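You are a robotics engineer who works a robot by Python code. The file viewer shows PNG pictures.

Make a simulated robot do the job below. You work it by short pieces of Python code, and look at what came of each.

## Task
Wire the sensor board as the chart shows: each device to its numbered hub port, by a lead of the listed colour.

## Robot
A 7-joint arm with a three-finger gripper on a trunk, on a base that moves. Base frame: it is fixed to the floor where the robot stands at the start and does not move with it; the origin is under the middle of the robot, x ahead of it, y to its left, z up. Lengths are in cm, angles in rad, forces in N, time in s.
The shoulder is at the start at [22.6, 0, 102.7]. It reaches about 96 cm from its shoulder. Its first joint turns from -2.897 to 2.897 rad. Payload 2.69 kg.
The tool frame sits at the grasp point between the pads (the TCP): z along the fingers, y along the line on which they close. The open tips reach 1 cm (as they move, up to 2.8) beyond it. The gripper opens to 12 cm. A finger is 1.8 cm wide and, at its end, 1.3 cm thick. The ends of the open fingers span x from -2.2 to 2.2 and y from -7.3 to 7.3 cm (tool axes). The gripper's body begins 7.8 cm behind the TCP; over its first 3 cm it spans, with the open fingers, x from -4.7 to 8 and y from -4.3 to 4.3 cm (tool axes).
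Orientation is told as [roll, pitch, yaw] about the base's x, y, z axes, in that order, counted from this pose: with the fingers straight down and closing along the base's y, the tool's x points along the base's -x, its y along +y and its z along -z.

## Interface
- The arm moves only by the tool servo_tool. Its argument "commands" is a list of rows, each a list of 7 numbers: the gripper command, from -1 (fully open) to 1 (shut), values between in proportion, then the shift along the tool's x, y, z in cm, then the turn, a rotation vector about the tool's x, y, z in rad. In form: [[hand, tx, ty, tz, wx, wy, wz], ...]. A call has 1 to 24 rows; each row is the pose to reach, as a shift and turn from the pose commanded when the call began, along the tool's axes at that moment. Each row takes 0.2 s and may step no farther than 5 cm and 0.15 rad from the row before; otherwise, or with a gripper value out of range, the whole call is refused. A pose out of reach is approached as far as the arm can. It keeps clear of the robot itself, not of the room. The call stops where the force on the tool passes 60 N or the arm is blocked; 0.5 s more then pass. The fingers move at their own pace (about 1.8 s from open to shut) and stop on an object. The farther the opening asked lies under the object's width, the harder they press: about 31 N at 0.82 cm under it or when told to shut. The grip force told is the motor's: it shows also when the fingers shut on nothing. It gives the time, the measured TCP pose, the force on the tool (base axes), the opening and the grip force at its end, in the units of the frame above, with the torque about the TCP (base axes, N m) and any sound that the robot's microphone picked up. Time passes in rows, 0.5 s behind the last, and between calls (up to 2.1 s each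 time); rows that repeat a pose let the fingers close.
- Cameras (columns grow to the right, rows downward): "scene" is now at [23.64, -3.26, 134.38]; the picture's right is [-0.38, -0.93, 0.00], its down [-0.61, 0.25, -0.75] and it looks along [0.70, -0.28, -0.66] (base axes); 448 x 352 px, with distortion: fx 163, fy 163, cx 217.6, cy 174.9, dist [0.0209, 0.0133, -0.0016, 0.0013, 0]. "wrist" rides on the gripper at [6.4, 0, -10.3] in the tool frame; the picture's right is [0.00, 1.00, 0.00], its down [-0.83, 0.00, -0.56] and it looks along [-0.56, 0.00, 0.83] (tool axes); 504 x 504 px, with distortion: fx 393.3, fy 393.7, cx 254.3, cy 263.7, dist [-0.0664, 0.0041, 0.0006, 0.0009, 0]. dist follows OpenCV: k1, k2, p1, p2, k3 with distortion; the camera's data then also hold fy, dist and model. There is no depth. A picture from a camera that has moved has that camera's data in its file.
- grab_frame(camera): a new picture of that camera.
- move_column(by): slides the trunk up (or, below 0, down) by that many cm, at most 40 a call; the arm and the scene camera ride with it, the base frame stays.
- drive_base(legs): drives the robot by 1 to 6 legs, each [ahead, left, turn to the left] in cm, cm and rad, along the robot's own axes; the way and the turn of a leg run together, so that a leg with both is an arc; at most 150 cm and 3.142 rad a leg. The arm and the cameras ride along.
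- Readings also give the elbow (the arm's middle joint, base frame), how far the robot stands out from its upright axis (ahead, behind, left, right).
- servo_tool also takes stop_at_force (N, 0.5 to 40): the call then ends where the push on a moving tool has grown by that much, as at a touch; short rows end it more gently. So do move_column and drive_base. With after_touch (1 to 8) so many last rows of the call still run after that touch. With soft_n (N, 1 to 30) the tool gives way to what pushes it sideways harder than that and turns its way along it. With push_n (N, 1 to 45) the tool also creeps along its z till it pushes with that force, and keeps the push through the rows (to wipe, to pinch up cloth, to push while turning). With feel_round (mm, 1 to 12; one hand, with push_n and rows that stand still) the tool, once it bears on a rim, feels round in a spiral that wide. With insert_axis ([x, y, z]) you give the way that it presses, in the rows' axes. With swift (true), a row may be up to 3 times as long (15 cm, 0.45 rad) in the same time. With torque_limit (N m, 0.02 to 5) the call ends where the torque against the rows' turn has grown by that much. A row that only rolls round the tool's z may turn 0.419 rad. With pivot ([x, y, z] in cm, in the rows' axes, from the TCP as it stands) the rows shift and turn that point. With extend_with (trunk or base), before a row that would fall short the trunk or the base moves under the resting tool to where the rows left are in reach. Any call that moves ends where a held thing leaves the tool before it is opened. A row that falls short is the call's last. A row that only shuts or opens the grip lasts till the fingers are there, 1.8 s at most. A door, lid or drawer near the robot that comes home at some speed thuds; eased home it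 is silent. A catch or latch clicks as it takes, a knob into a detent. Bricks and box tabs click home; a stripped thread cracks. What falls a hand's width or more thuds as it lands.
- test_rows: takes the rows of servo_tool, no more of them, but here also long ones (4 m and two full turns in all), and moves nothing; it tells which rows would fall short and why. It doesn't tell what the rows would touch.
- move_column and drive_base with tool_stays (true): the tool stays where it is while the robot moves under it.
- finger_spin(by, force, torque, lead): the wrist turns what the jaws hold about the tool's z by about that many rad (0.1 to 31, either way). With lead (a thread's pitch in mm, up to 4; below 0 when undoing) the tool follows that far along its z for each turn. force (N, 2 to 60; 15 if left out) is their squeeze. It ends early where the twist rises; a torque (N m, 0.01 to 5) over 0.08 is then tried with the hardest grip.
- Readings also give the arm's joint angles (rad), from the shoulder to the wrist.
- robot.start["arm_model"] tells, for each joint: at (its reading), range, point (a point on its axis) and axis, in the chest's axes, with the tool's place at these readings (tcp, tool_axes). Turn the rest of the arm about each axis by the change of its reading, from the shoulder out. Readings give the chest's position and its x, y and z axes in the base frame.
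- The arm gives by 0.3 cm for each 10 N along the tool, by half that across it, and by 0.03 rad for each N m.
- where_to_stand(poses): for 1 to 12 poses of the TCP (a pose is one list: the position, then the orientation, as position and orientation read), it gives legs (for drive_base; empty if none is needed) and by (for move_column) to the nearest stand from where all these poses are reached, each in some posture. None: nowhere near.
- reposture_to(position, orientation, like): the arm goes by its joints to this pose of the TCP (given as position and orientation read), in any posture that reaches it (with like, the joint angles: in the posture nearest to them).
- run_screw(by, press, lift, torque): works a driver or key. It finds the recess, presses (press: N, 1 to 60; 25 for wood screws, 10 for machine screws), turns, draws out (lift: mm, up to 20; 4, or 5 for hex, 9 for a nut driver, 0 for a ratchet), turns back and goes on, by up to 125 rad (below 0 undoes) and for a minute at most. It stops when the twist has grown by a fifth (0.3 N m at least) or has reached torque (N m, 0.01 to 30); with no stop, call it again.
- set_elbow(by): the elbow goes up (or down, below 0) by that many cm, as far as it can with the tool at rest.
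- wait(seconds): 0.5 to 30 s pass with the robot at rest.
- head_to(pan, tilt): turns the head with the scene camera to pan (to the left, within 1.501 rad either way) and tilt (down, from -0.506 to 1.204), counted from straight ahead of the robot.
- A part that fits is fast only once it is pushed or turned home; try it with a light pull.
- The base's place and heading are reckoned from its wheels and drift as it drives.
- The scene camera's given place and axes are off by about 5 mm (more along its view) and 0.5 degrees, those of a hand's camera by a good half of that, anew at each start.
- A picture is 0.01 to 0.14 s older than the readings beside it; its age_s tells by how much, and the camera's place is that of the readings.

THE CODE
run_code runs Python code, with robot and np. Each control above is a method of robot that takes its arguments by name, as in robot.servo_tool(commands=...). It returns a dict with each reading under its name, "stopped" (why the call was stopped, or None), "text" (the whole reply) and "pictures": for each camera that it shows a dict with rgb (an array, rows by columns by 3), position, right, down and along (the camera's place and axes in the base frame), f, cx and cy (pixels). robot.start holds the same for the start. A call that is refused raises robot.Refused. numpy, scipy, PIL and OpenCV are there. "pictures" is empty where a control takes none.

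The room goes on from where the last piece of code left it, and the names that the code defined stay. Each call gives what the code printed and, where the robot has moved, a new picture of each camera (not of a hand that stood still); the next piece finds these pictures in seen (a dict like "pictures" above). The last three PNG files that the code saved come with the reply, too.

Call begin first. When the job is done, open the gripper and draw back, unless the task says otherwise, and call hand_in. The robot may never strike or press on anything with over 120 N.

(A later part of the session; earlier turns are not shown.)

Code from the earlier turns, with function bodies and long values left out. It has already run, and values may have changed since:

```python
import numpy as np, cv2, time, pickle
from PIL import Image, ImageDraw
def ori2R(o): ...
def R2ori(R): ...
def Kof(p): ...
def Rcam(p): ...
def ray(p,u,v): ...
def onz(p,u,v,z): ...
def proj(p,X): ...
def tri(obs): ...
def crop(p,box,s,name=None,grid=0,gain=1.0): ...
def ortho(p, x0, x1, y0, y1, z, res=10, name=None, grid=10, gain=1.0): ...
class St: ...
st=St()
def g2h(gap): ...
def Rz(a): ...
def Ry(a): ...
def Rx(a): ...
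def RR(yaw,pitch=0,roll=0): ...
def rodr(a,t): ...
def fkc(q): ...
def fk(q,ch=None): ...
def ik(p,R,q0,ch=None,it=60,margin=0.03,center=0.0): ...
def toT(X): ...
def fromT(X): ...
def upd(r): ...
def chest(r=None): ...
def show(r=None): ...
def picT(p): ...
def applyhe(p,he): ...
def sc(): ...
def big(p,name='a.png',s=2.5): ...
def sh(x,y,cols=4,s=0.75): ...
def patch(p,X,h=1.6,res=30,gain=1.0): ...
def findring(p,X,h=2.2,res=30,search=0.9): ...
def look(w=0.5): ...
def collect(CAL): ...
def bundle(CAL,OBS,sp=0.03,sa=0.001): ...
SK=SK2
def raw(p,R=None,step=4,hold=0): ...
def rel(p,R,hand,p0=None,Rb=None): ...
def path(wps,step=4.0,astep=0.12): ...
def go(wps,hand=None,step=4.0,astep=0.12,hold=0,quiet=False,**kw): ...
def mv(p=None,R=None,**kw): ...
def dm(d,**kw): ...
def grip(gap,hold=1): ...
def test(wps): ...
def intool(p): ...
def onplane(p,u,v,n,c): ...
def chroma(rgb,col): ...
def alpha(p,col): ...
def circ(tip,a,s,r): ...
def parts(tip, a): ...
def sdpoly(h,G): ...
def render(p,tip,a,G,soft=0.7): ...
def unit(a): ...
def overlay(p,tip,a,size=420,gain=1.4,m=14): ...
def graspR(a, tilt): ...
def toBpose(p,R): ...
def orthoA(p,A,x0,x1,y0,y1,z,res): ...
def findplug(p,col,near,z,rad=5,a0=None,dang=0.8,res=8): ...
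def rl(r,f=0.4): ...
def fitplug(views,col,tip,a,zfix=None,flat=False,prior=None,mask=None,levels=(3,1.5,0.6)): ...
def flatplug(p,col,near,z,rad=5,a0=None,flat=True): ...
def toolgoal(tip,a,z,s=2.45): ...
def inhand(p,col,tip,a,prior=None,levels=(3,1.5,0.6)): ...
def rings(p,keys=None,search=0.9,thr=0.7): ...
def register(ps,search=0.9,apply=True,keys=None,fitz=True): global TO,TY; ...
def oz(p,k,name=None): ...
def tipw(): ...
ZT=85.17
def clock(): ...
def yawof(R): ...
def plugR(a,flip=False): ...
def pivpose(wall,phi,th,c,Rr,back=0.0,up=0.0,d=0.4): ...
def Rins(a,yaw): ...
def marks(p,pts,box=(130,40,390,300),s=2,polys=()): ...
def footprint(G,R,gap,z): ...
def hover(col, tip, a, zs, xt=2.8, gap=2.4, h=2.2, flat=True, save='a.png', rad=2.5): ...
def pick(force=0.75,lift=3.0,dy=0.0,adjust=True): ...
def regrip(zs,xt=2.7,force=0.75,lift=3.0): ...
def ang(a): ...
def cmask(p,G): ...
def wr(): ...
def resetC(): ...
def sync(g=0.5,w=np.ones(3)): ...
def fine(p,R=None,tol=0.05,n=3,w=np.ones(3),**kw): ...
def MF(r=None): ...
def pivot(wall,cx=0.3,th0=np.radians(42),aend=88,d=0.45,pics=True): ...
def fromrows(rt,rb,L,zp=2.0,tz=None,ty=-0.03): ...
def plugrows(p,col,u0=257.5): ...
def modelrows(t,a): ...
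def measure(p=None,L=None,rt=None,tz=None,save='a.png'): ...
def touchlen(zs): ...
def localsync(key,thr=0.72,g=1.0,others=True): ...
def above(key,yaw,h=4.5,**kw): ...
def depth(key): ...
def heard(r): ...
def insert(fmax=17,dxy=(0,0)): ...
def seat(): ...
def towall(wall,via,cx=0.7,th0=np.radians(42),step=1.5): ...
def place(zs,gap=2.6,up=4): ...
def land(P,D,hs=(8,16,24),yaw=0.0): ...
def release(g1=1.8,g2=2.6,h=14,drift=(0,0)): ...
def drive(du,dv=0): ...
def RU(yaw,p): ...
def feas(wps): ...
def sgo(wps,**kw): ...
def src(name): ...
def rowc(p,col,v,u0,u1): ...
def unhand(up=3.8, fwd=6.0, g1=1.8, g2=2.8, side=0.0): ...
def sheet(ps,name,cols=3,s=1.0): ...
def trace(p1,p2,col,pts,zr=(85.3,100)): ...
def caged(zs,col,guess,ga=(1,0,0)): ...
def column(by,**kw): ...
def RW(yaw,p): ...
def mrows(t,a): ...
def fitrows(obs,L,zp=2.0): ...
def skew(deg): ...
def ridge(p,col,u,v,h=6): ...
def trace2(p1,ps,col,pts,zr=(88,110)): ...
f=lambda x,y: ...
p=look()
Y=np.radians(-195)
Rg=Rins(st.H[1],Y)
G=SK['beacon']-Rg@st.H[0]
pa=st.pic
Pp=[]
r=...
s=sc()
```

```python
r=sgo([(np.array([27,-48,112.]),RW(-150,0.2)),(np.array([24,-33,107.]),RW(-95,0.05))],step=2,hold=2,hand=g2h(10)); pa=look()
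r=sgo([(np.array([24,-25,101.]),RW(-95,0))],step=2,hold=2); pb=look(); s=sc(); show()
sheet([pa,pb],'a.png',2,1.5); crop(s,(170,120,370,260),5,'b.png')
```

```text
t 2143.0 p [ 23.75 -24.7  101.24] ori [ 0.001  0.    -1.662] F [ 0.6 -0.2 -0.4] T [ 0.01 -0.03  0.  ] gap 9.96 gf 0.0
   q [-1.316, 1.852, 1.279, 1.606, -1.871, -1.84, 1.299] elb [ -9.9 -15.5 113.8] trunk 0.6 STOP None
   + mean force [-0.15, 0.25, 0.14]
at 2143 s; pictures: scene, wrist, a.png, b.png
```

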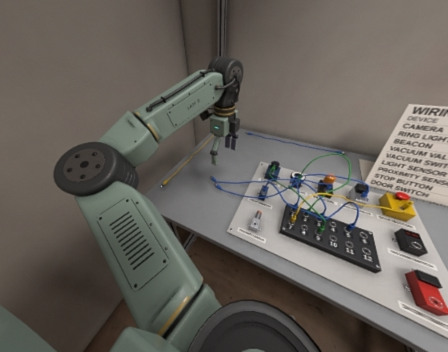

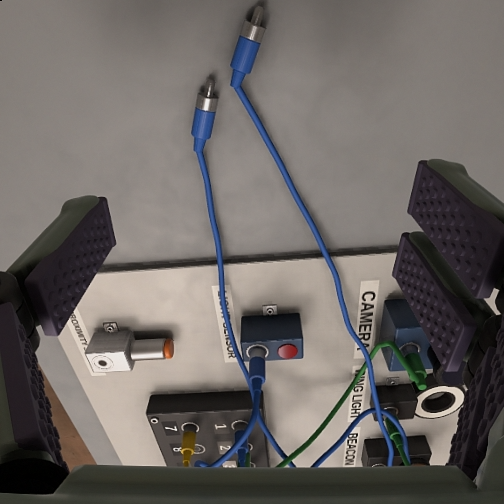

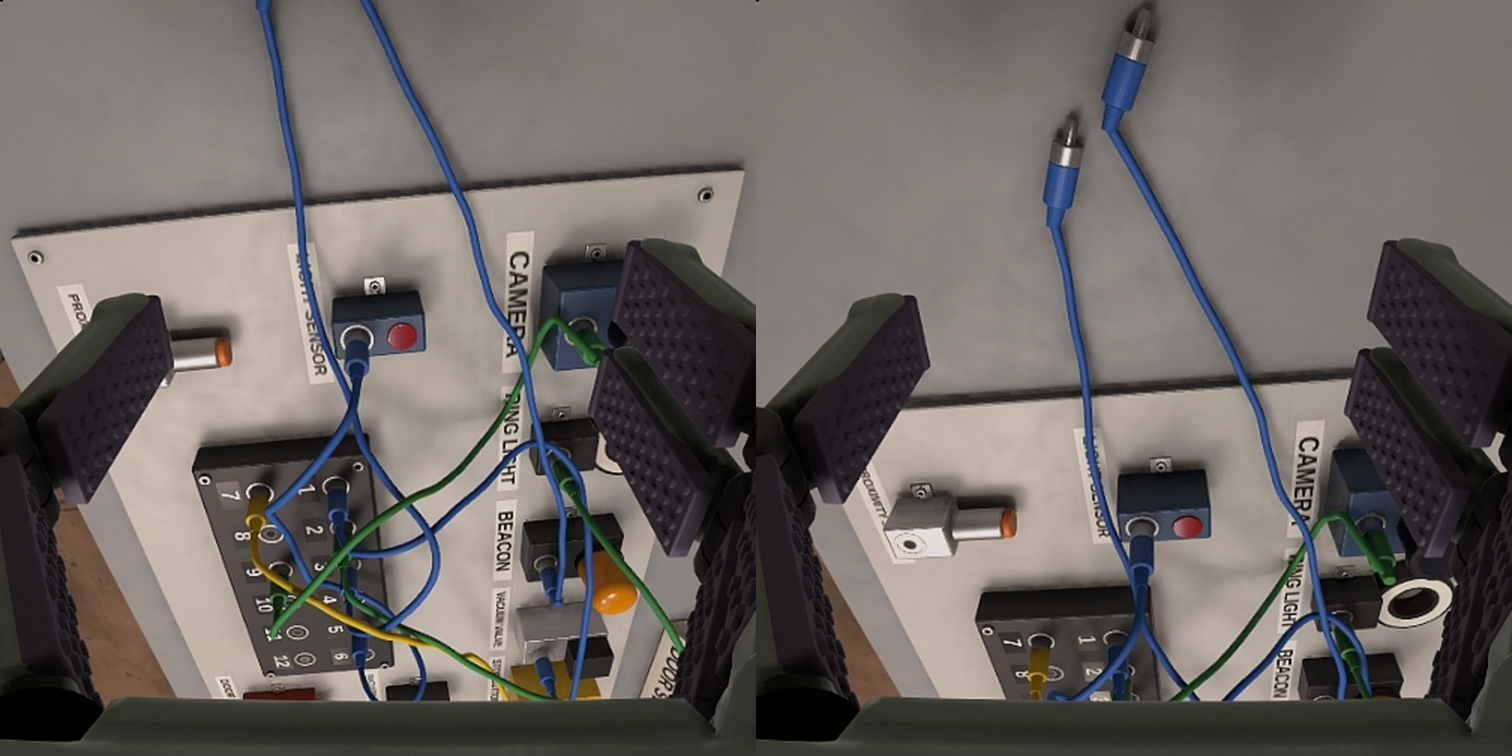

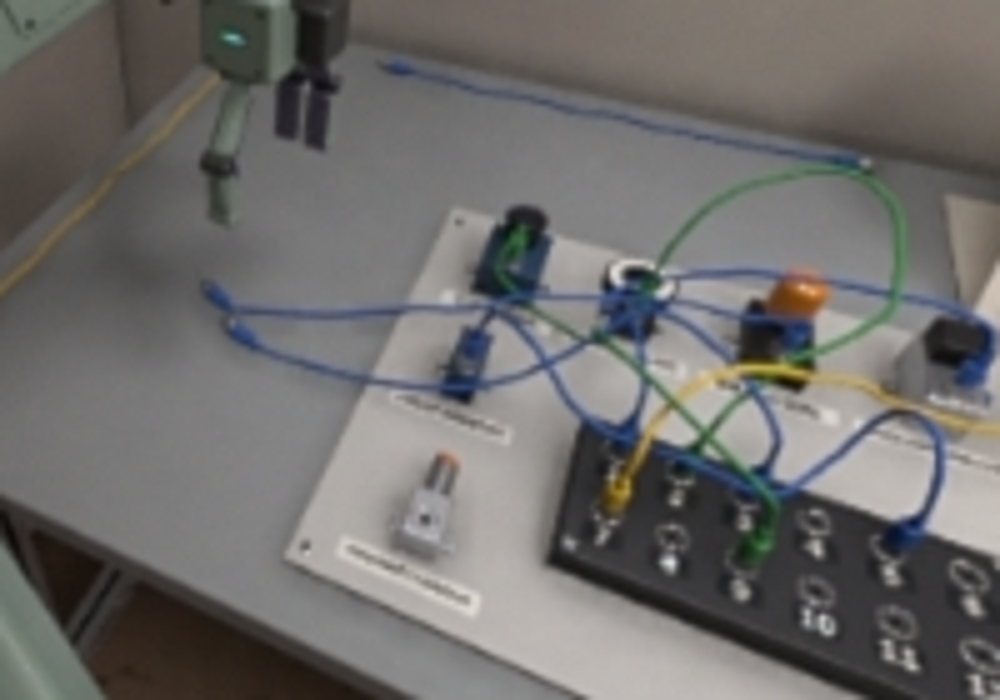

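```python
c0=onz(pb,246,54,85.8); print(c0.round(2))
tip,a,e,s_=flatplug(pb,'b',c0[:2],85.8,rad=1.2,a0=[0.3,0.95]); print(tip.round(2),a.round(3),e,s_)
h=hover('b',tip,a,ZT,xt=3.05,gap=2.0,rad=1.0); show(); skew(8)
```

```text
[ 23.5  -20.86  85.8 ]
[ 24.49 -18.46  85.8 ] [0.405 0.914 0.001] 0.08459492801060939 0.7359078018753616
   plug [ 24.65 -18.56  85.81] [0.411 0.911 0.006] e 0.102 s 0.73
t 2145.4 p [ 23.31 -21.28  90.17] ori [-0.001 -0.001 -1.984] F [ 0.3 -0.   0.3] T [0.03 0.01 0.02] gap 3.04 gf 0.0
   q [-1.396, 1.73, 1.447, 1.695, -1.744, -1.674, 1.677] elb [-12.  -13.6 109.5] trunk 0.6 STOP None
   + mean force [-0.13, -0.14, 0.29]
at 2146 s; pictures: scene, wrist, a.png, b.png
```

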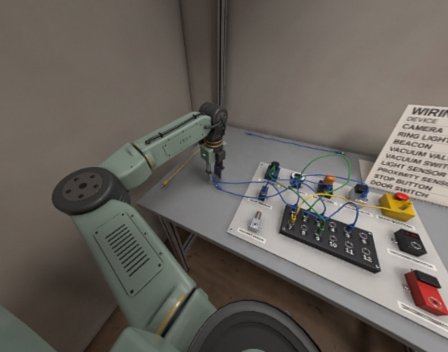

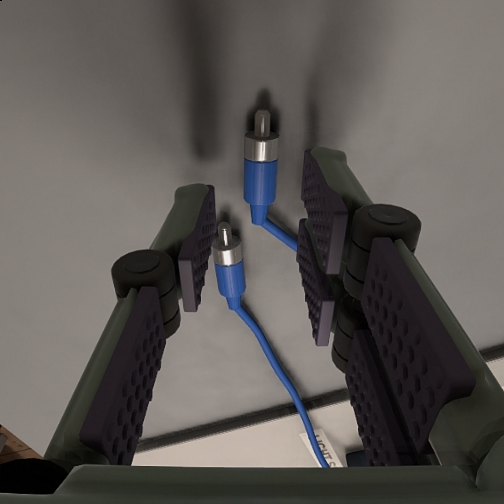

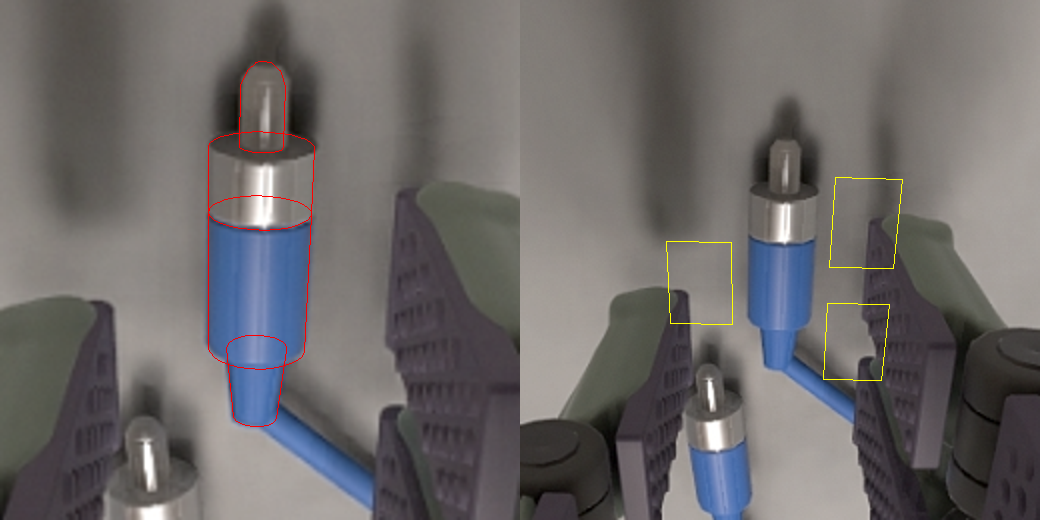

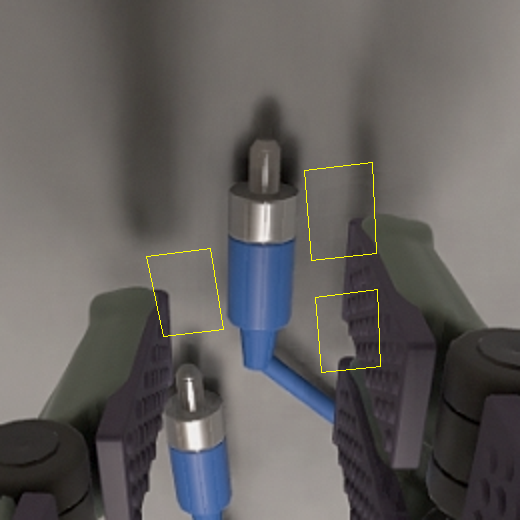

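```python
st.plug=st.plug[:5]+(2.2,)
t,aa=pick(); overlay(intool(st.pic),t,aa,450).save('a.png'); S=[]
if 2.85<t[0]<3.3 and t[2]<2.25:
    W=[(np.array([25,-27,103.]),RW(-100,0)),(np.array([25,-40,121.]),RW(-90,0.5)),(np.array([13,-45,116.]),RW(-75,0.35)),(np.array([6,-47,103.]),RR(np.radians(-75),-0.3))]
    test(W)
    for w in (W[:2],W[2:3],W[3:]):
        r=sgo(w,step=0.5,astep=0.05,stop_at_force=4,hold=1); S.append(sc())
        if not r['ok']: break
    show(); sheet([crop(x,(200,90,390,270),3) for x in S],'b.png',3)
```

```text
touch: tips over surface 0.2 stopped True
   caged [3.15 0.38 2.09] [ 0.98  0.18 -0.01] 0.106
   gap 1.31 gf 16.0
   in hand [ 3.28 -0.08  2.06] [ 1.   -0.03 -0.02] 0.018 gap 1.31
every row is in reach
t 2184.9 p [  5.65 -47.14 102.77] ori [ 0.005 -0.3   -1.303] F [0.  0.3 0.6] T [ 0.02  0.01 -0.05] gap 1.31 gf 16.3
   q [-1.424, 1.677, 0.853, 2.346, -2.25, -1.681, 0.204] elb [-14.  -13.3 109.4] trunk 0.4 STOP None
   + ok True
at 2185 s; pictures: scene, wrist, a.png, b.png
```

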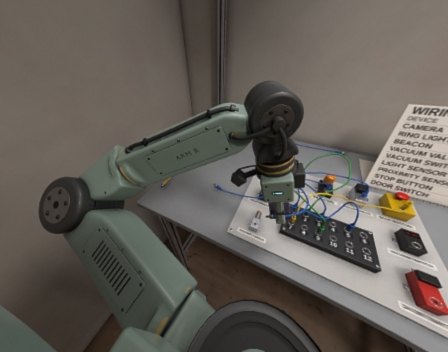

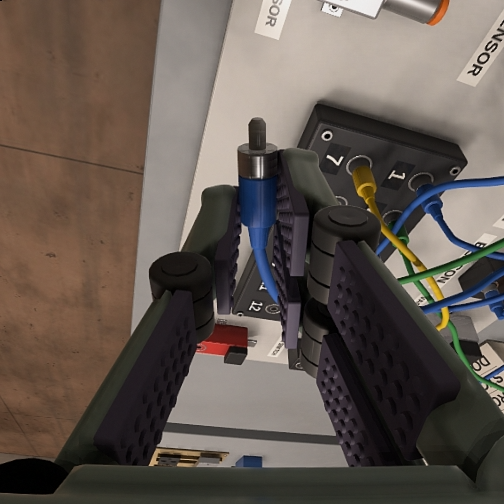

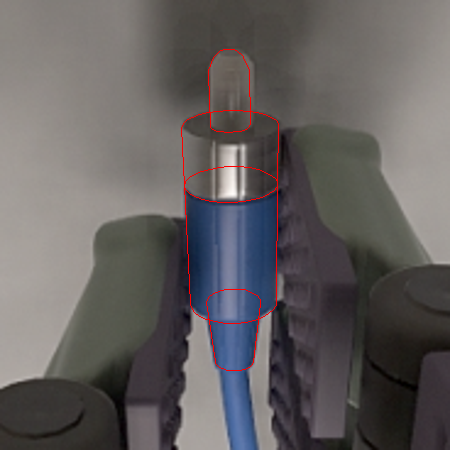

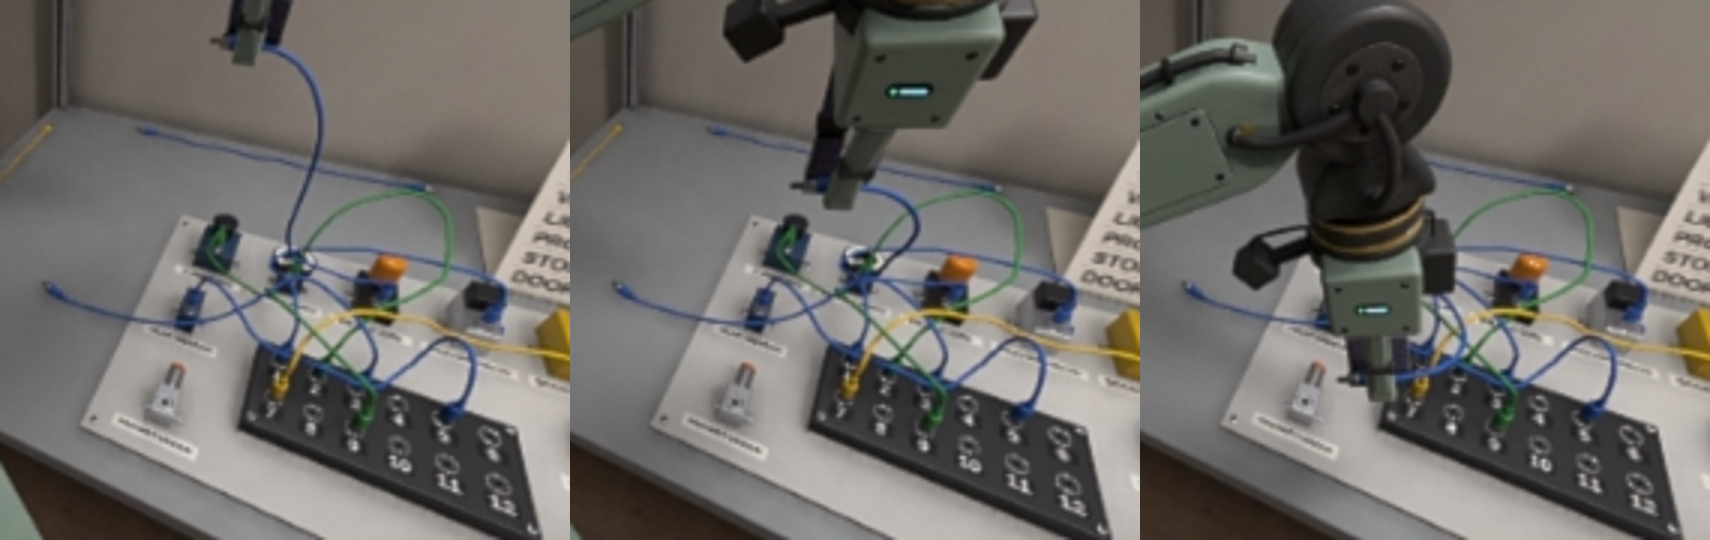

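```python
st.H=(np.array([3.28,0,2.04]),unit([1,0,-0.02]))
PRw=((8.9,-43.9,88.55),-np.pi/2)
towall(PRw,[(np.array([8,-46.5,98.]),RR(np.radians(-85),-0.65))],step=1.0); show()
p=look(); big(p,'a.png',1.6); s=sc(); crop(s,(200,130,360,280),6,'b.png')
```

```text
t 2188.9 p [  8.93 -45.7   93.92] ori [ 0.008 -0.732 -1.574] F [ 0.5 -0.1 -0.8] T [-0.01 -0.02  0.  ] gap 1.31 gf 16.6
   q [-1.508, 1.157, 1.079, 2.297, -2.105, -1.672, 0.693] elb [-16.4 -14.9  90.1] trunk 0.4 STOP None
   + ok True
at 2189 s; pictures: scene, wrist, a.png, b.png
```

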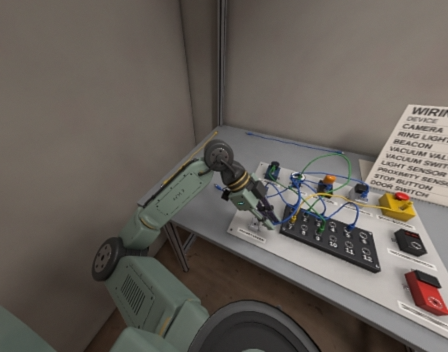

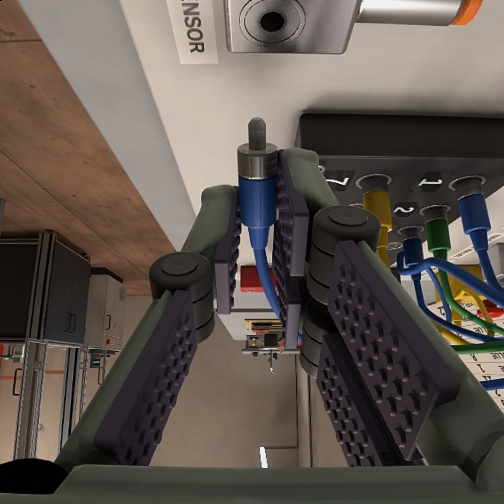

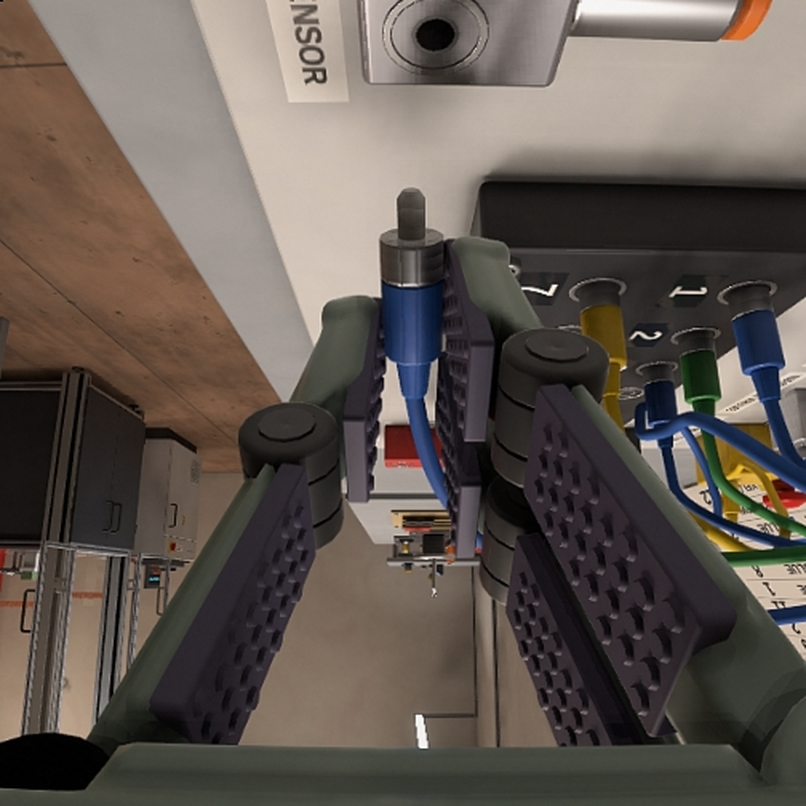

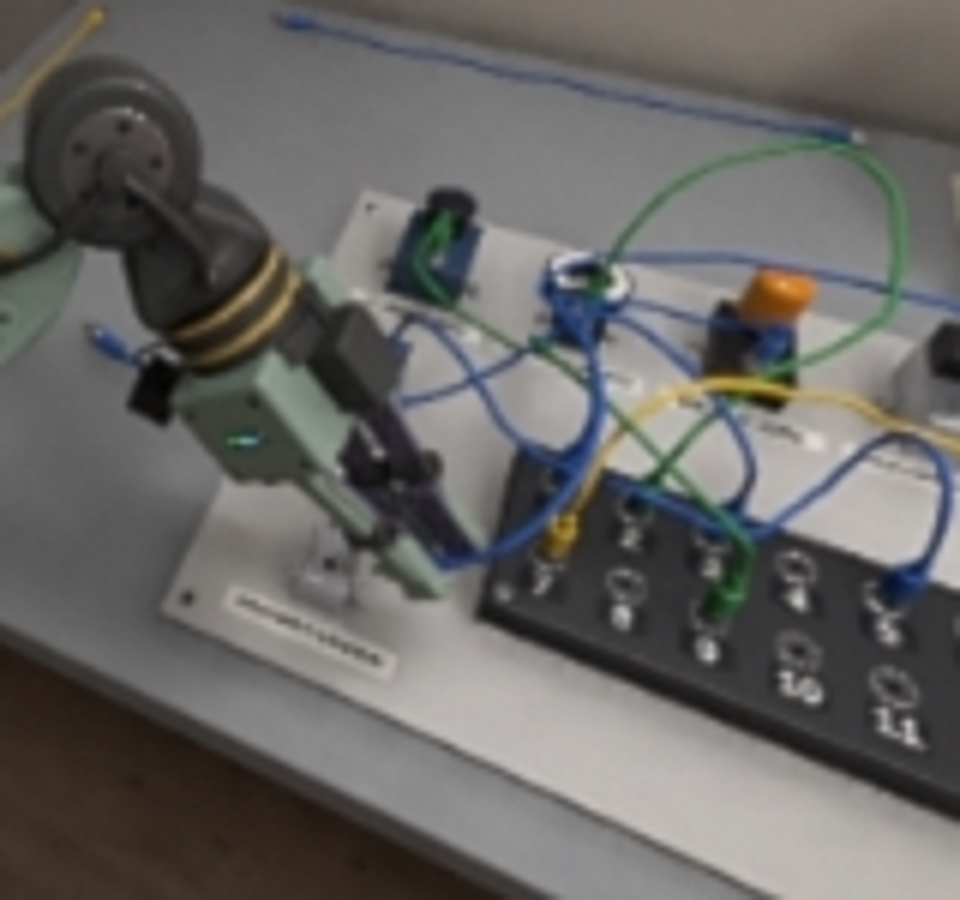

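```python
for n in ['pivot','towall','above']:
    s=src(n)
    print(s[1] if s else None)
import inspect
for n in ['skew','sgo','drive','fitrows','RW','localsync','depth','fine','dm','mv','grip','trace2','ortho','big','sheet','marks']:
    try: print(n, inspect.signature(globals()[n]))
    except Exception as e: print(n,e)
s0=sc(); p=wr()
sheet([Image.fromarray(p['rgb']),crop(s0,(0,0,448,352),1.6)],'a.png',2)
show()
```

```text
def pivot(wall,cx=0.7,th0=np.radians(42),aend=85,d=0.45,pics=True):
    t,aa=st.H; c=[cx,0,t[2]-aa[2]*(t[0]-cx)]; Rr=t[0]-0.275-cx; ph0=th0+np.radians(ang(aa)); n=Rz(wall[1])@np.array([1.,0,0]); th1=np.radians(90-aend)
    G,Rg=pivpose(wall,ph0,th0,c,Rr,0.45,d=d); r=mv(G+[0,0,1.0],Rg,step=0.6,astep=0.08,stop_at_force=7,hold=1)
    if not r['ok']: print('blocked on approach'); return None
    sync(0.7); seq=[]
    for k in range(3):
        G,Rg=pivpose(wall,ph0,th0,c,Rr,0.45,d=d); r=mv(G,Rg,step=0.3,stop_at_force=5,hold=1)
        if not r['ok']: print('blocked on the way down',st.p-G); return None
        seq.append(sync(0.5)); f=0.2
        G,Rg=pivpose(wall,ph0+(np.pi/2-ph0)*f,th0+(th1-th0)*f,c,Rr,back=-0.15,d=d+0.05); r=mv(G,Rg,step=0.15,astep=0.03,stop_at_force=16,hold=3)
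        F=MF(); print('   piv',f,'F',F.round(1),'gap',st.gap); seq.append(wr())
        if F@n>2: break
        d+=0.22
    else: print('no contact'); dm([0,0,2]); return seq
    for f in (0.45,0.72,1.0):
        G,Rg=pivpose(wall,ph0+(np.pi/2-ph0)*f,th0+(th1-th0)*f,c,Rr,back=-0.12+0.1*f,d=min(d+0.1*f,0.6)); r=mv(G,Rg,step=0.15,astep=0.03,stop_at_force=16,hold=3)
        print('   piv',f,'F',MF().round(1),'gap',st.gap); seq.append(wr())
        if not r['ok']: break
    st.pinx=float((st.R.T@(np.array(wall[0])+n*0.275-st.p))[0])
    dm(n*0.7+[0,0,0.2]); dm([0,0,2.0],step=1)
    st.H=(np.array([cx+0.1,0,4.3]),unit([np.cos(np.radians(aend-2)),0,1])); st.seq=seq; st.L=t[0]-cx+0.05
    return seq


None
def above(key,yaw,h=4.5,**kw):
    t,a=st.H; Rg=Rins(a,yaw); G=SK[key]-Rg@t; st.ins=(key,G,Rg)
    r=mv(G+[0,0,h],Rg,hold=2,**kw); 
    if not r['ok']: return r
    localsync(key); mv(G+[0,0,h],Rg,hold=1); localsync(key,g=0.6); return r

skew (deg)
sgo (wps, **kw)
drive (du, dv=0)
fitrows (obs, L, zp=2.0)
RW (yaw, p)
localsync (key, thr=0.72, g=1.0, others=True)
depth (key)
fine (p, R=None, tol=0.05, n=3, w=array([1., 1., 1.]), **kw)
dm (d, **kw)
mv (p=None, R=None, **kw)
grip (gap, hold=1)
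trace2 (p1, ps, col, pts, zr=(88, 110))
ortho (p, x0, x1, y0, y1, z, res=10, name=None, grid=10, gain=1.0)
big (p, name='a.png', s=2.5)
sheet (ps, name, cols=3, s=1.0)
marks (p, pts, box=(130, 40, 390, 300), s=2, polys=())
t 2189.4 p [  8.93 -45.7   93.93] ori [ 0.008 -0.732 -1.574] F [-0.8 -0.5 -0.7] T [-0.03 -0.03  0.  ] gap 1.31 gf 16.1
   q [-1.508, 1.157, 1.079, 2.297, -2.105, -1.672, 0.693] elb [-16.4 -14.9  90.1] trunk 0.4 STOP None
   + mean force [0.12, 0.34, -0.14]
at 2189 s; pictures: a.png
```

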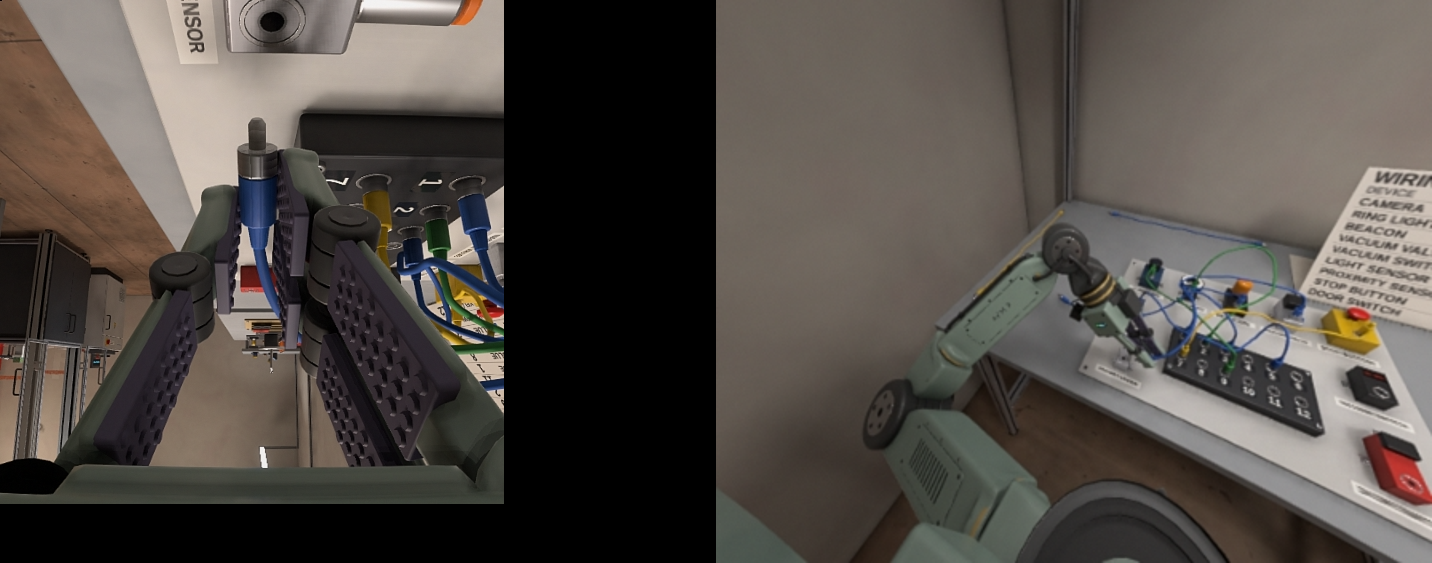

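```python
e1,e2=onz(p,230,52,88.55),onz(p,343,54,88.55); print(e1,e2,PRw)
PRw=((e1[0]+0.85,(e1[1]+e2[1])/2,88.55),-np.pi/2); print(PRw)
seq=pivot(PRw,aend=82)
if seq is not None:
    st.L-=0.12
    p=look()
    t,a=measure(p,save='b.png')
    crop(p,(232,150,286,240),9,'a.png',grid=5)
show()
```

```text
[  8.099 -43.756  88.55 ] [ 11.471 -43.805  88.55 ] ((8.9, -43.9, 88.55), -1.5707963267948966)
((np.float64(8.949495527888836), np.float64(-43.780457772629404), 88.55), -1.5707963267948966)
   piv 0.2 F [ 1.  -6.8  1.7] gap 1.31
   piv 0.45 F [-0.1 -4.7 -0.2] gap 1.31
   piv 0.72 F [-1.3 -5.9 -0.8] gap 1.31
   piv 1.0 F [ 0.4 -4.7  0.9] gap 1.31
   measure rows 184.5 167.2 uc 257.7 tip [ 0.46 -0.    4.46] ang 100.9 pivot x 0.93 gap 1.31
t 2202.3 p [  8.98 -45.2   94.78] ori [-0.    -0.14  -1.569] F [ 0.1  0.7 -0.2] T [-0.01  0.01 -0.01] gap 1.31 gf 16.9
   q [-1.353, 1.613, 1.121, 2.356, -1.998, -1.731, 0.497] elb [-10.9 -13.7 107.1] trunk -0.1 STOP None
   + mean force [-0.05, -0.2, 0.1]
at 2202 s; pictures: scene, wrist, b.png, a.png
```

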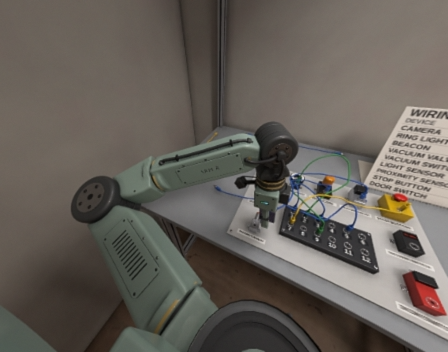

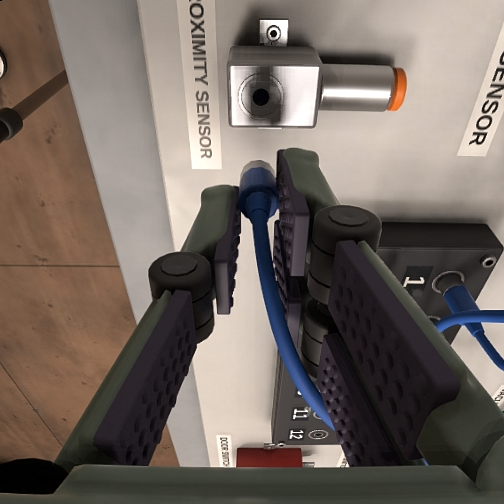

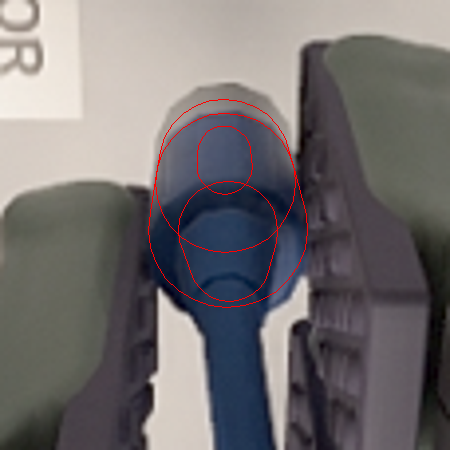

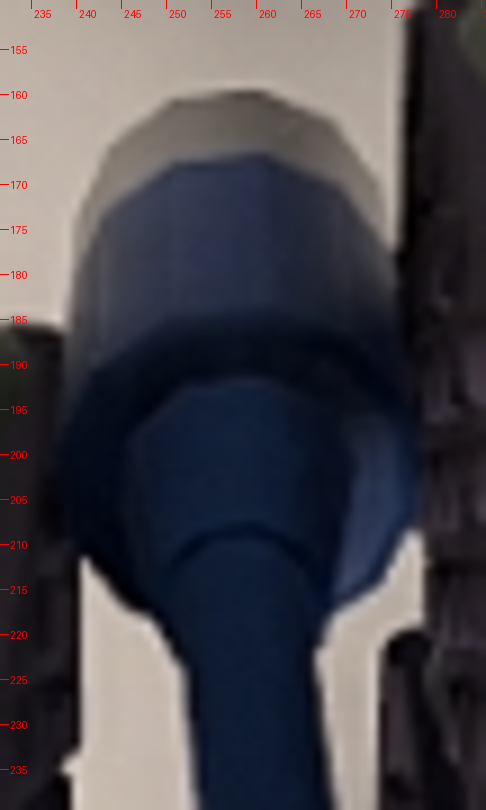

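```python
print(st.L)
st.H=fitrows([159.5,166.5,np.nan,191.3,208,np.nan],st.L)
print(st.H)
overlay(intool(p),st.H[0],st.H[1],450,1.5).save('b.png')
s0=sc(); crop(s0,(230,120,448,300),5,'a.png',grid=10)
```

```text
2.51
   fitrows tip [ 0.73 -0.01  4.51] ang 92.9 pivot 0.86 res [ 0.1 -0.3  0.6 -0.4]
(array([ 0.734, -0.01 ,  4.507]), array([-0.05 ,  0.   ,  0.999]))
at 2202 s; pictures: b.png, a.png
```

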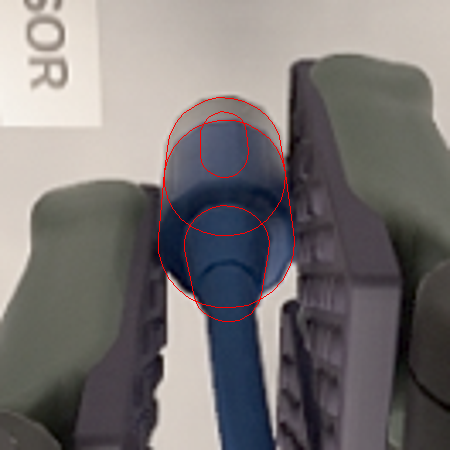

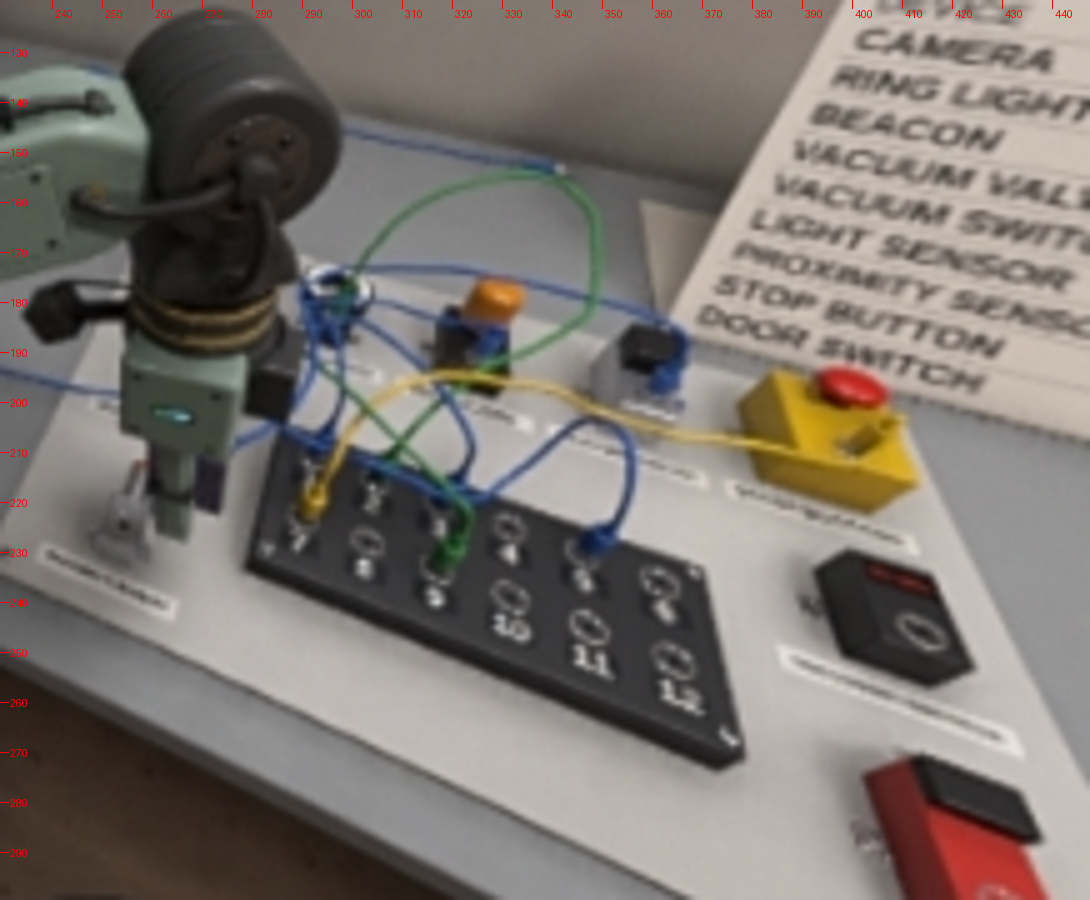

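```python
print({k:v.round(1) for k,v in SK.items()})
r=sgo([(np.array([9.5,-45.5,101]),RW(-90,0.0)),(np.array([11,-48,109]),RW(-70,0.1))],step=0.5,stop_at_force=5,hold=1); print(r['ok'],MF())
p1=wr(); s1=sc()
if r['ok']:
    r=sgo([(np.array([12,-60,110]),RW(-30,0.1))],step=0.5,stop_at_force=5,hold=1); print(r['ok'],MF())
p2=wr(); s2=sc()
sheet([crop(s1,(230,90,448,300),3),crop(s2,(230,90,448,300),3)],'a.png',2)
show()
```

```text
{'p1': array([ 19.8, -52.8,  88.3]), 'p6': array([ 19.7, -71.8,  88.3]), 'p7': array([ 14.8, -52.8,  88.4]), 'p12': array([ 14.7, -71.8,  88.3]), 'vsw': array([ 22.2, -82.8,  88.9]), 'stop': array([ 34.2, -82.4,  89.9]), 'valve': array([ 34.3, -72.4,  89.3]), 'beacon': array([ 34.3, -62.4,  88.3]), 'ring': array([ 34.3, -52.4,  88.2]), 'camera': array([ 34.4, -42.4,  89.6]), 'light': array([ 22.4, -41.8,  89.2]), 'door': array([  8.4, -81.7,  88.9]), 'prox': array([  9.1, -42.8,  88.7]), 'p2': array([ 19.8, -56.6,  88.3]), 'p8': array([ 14.8, -56.6,  88.4]), 'p3': array([ 19.8, -60.4,  88.3]), 'p9': array([ 14.8, -60.4,  88.3]), 'p4': array([ 19.8, -64.2,  88.3]), 'p10': array([ 14.8, -64.2,  88.3]), 'p5': array([ 19.8, -68. ,  88.3]), 'p11': array([ 14.8, -68. ,  88.3])}
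True [-0.531  0.089 -0.9  ]
True [-0.663 -0.246  1.1  ]
t 2216.4 p [ 12.02 -59.93 110.04] ori [ 0.057 -0.084 -0.527] F [-0.7 -0.2  1.1] T [ 0.02 -0.02  0.01] gap 1.31 gf 16.4
   q [-0.853, 2.068, 0.986, 2.011, -2.185, -1.796, -0.841] elb [  0.9 -26.8 122.7] trunk -0.1 STOP None
   + ok True
at 2216 s; pictures: scene, wrist, a.png
```

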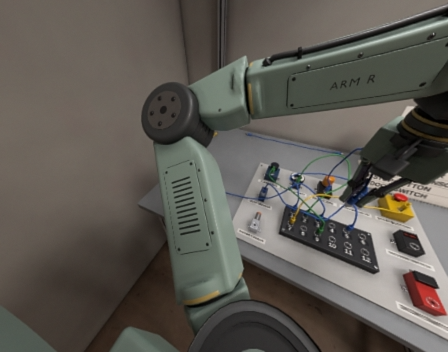

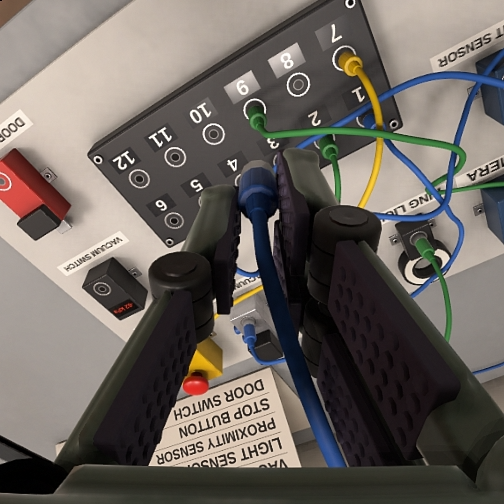

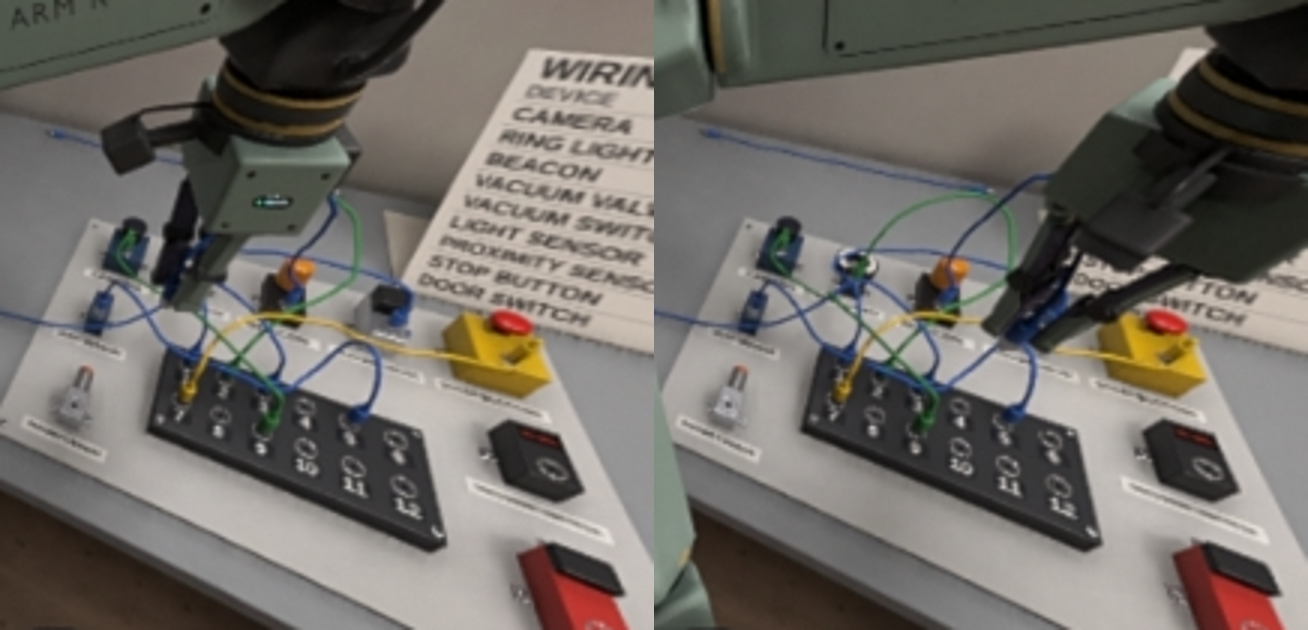

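```python
r=sgo([(np.array([13,-68,106]),RW(0,0.03))],step=0.5,stop_at_force=5,hold=1); print(r['ok'],MF())
if r['ok']:
    r=above('p11',np.radians(5),h=3.4,step=0.5,stop_at_force=5); print(r['ok'],MF())
p=look(); s2=sc()
sheet([crop(p,(232,150,286,240),7,grid=5),overlay(intool(p),st.H[0],st.H[1],450,1.5),crop(s2,(280,120,448,300),3)],'a.png',3)
show()
```

```text
True [ 0.026  0.824 -0.2  ]
   rings {'p12': np.float64(0.97), 'p10': np.float64(0.98), 'p11': np.float64(0.81)} off [ 0.07 -0.    0.  ] corr [-0.21 -0.12  0.06]
   rings {'p6': np.float64(0.9), 'p12': np.float64(0.98), 'p10': np.float64(0.97), 'p11': np.float64(0.9)} off [0.09 0.01 0.  ] corr [ 0.1   0.03 -0.19]
True [ 0.739  0.365 -0.8  ]
t 2226.4 p [ 15.88 -67.86  96.03] ori [0.004 0.052 0.088] F [ 0.4 -0.7 -0.1] T [ 0.02 -0.05 -0.01] gap 1.31 gf 16.7
   q [-0.564, 1.897, 1.361, 1.962, -2.005, -1.635, -1.525] elb [  8.9 -32.8 116. ] trunk -0.1 STOP None
   + mean force [0.02, -0.02, -0.26]
at 2226 s; pictures: scene, wrist, a.png
```

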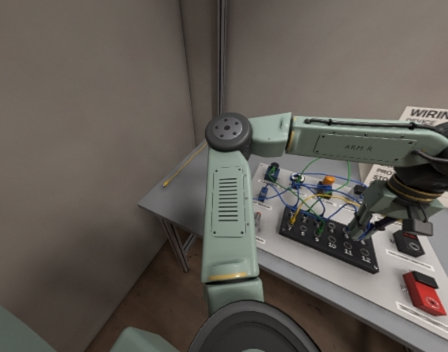

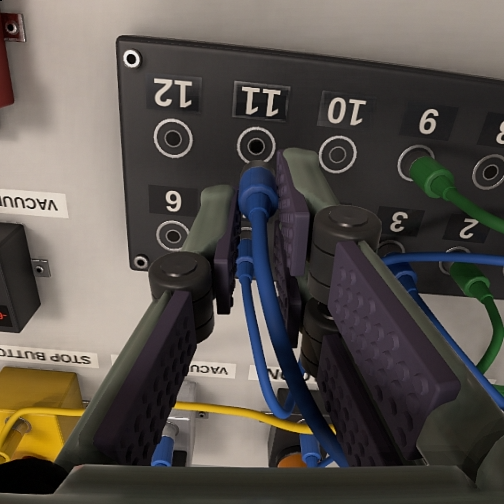

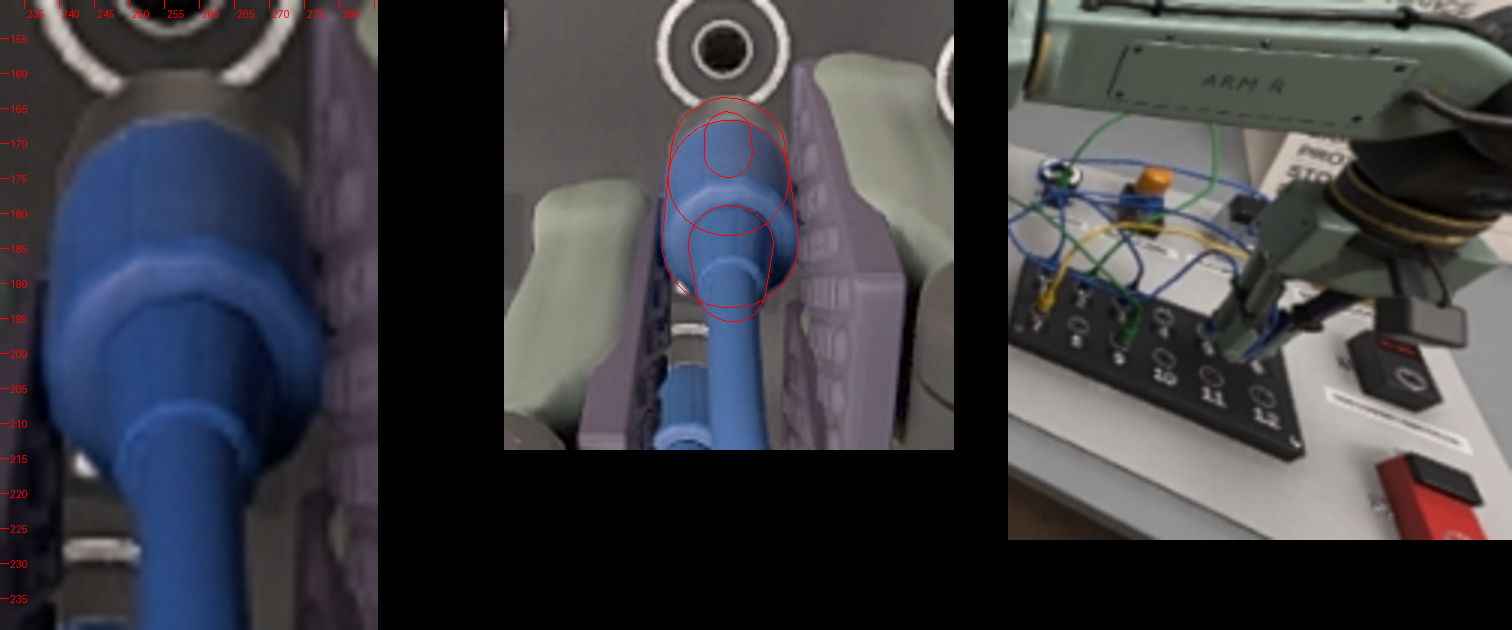

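```python
ok=insert(); print(ok)
if ok: print('seat',seat())
show()
```

```text
rings {'p12': np.float64(0.97), 'p10': np.float64(0.9)} off [0.01 0.08 0.  ] corr [ 0.09 -0.01  0.02]
   SOUND heard snap
   depth,Fz,Fxy [(-0.18, -0.0, 0.6), (-0.09, 1.3, 0.3), (0.1, 3.1, 2.4), (0.16, 4.5, 2.1), (0.19, 5.9, 2.3), (0.28, 8.6, 1.7), (0.61, 9.5, 1.7), (0.82, 7.5, 1.4)] snap True
True
   pressed [ 0.9  1.  14.5] depth 0.79
   pulled [ 0.6 -2.8 -2.6] depth 0.78
seat True
t 2244.7 p [ 15.62 -67.9   91.97] ori [-0.004  0.052  0.09 ] F [ 0.3 -4.  -0.6] T [-0.17 -0.04  0.07] gap 1.31 gf 16.6
   q [-0.569, 1.847, 1.429, 2.014, -1.93, -1.574, -1.546] elb [  9.2 -32.4 114.1] trunk -0.1 STOP None
   + ok True
at 2245 s; pictures: scene, wrist
```

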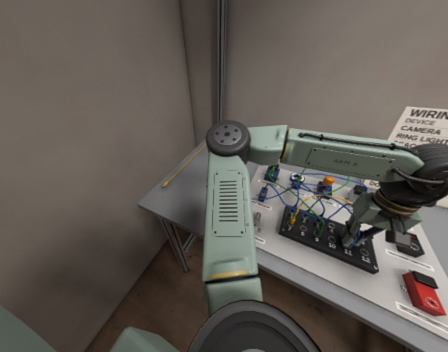

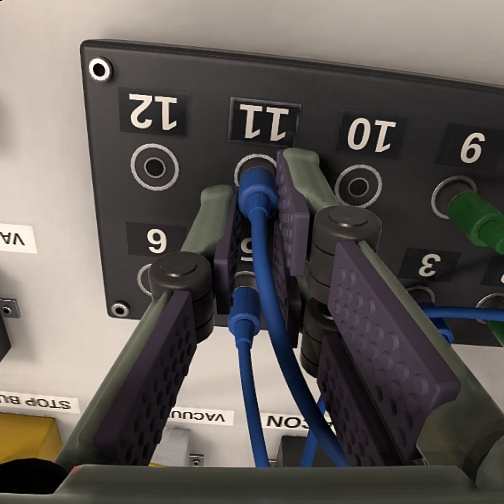

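```python
ok=unhand(up=3.5,fwd=6,g2=2.4); print(ok)
p=look(); s2=sc()
crop(s2,(260,120,448,300),4,'a.png')
show()
```

```text
out True [-0.3  0.1 -0.3]
True
t 2254.3 p [  9.72 -68.48  95.54] ori [-0.003  0.049  0.079] F [ 0.2 -0.5 -0.1] T [-0.01  0.01  0.01] gap 2.38 gf 0.1
   q [-0.583, 1.904, 1.309, 2.136, -2.04, -1.593, -1.677] elb [  8.6 -32.1 116.6] trunk -0.1 STOP None
   + mean force [-0.31, -0.1, 0.38]
at 2254 s; pictures: scene, wrist, a.png
```

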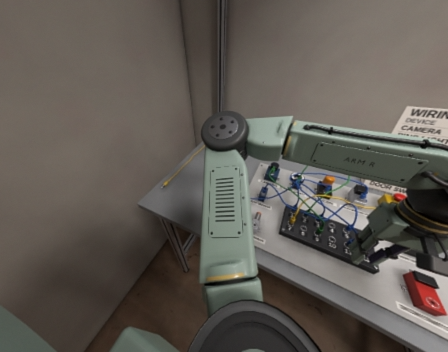

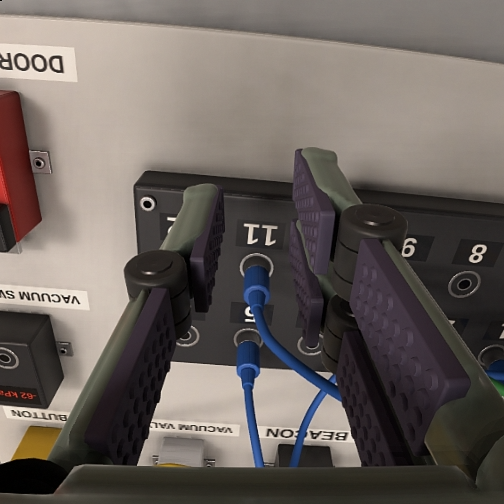

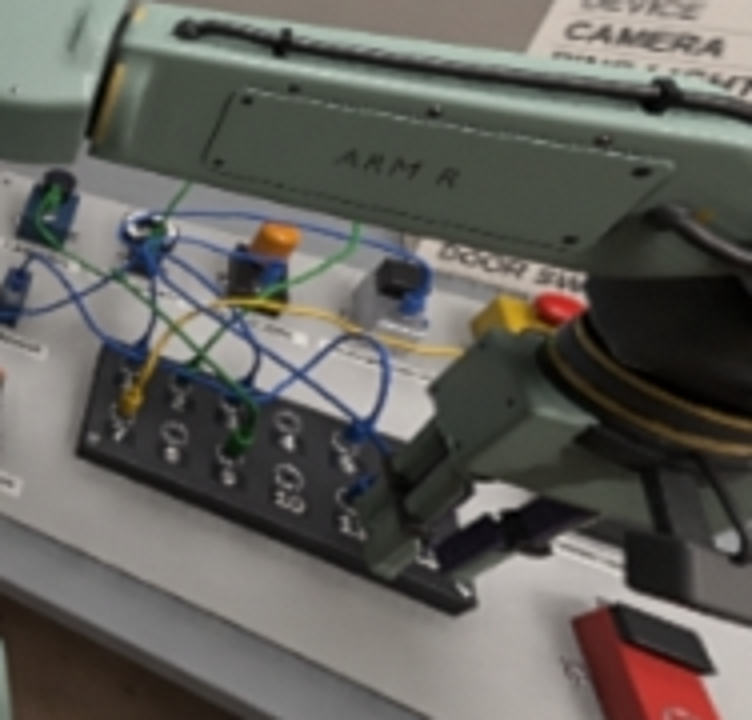

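```python
r=sgo([(np.array([5,-68.5,97]),RW(4,0.0)),(np.array([3,-68,110]),RW(0,0.15))],step=0.6,stop_at_force=5,hold=1); print(r['ok'],MF())
pa=look()
if r['ok']:
    r=sgo([(np.array([6,-50,113]),RW(0,0.3))],step=3,hold=1); pb=look()
    r=sgo([(np.array([12,-22,110]),RW(0,0.2))],step=3,hold=1); pc=look()
    r=sgo([(np.array([14,-6,102]),RW(0,0.0))],step=3,hold=1); pd=look()
    sheet([pa,pb,pc],'a.png',3)
show()
```

```text
True [ 0.072 -0.803  0.1  ]
t 2270.8 p [ 14.34  -6.05 101.93] ori [-0.001  0.003 -0.005] F [-0.3 -0.9  0.1] T [-0.    0.01 -0.01] gap 2.38 gf 0.1
   q [-1.595, 1.845, 1.312, 1.407, -1.812, -1.866, 0.131] elb [-19.2 -13.8 114.3] trunk -0.1 STOP None
   + mean force [0.14, 0.2, -0.21]
at 2271 s; pictures: scene, wrist, a.png
```

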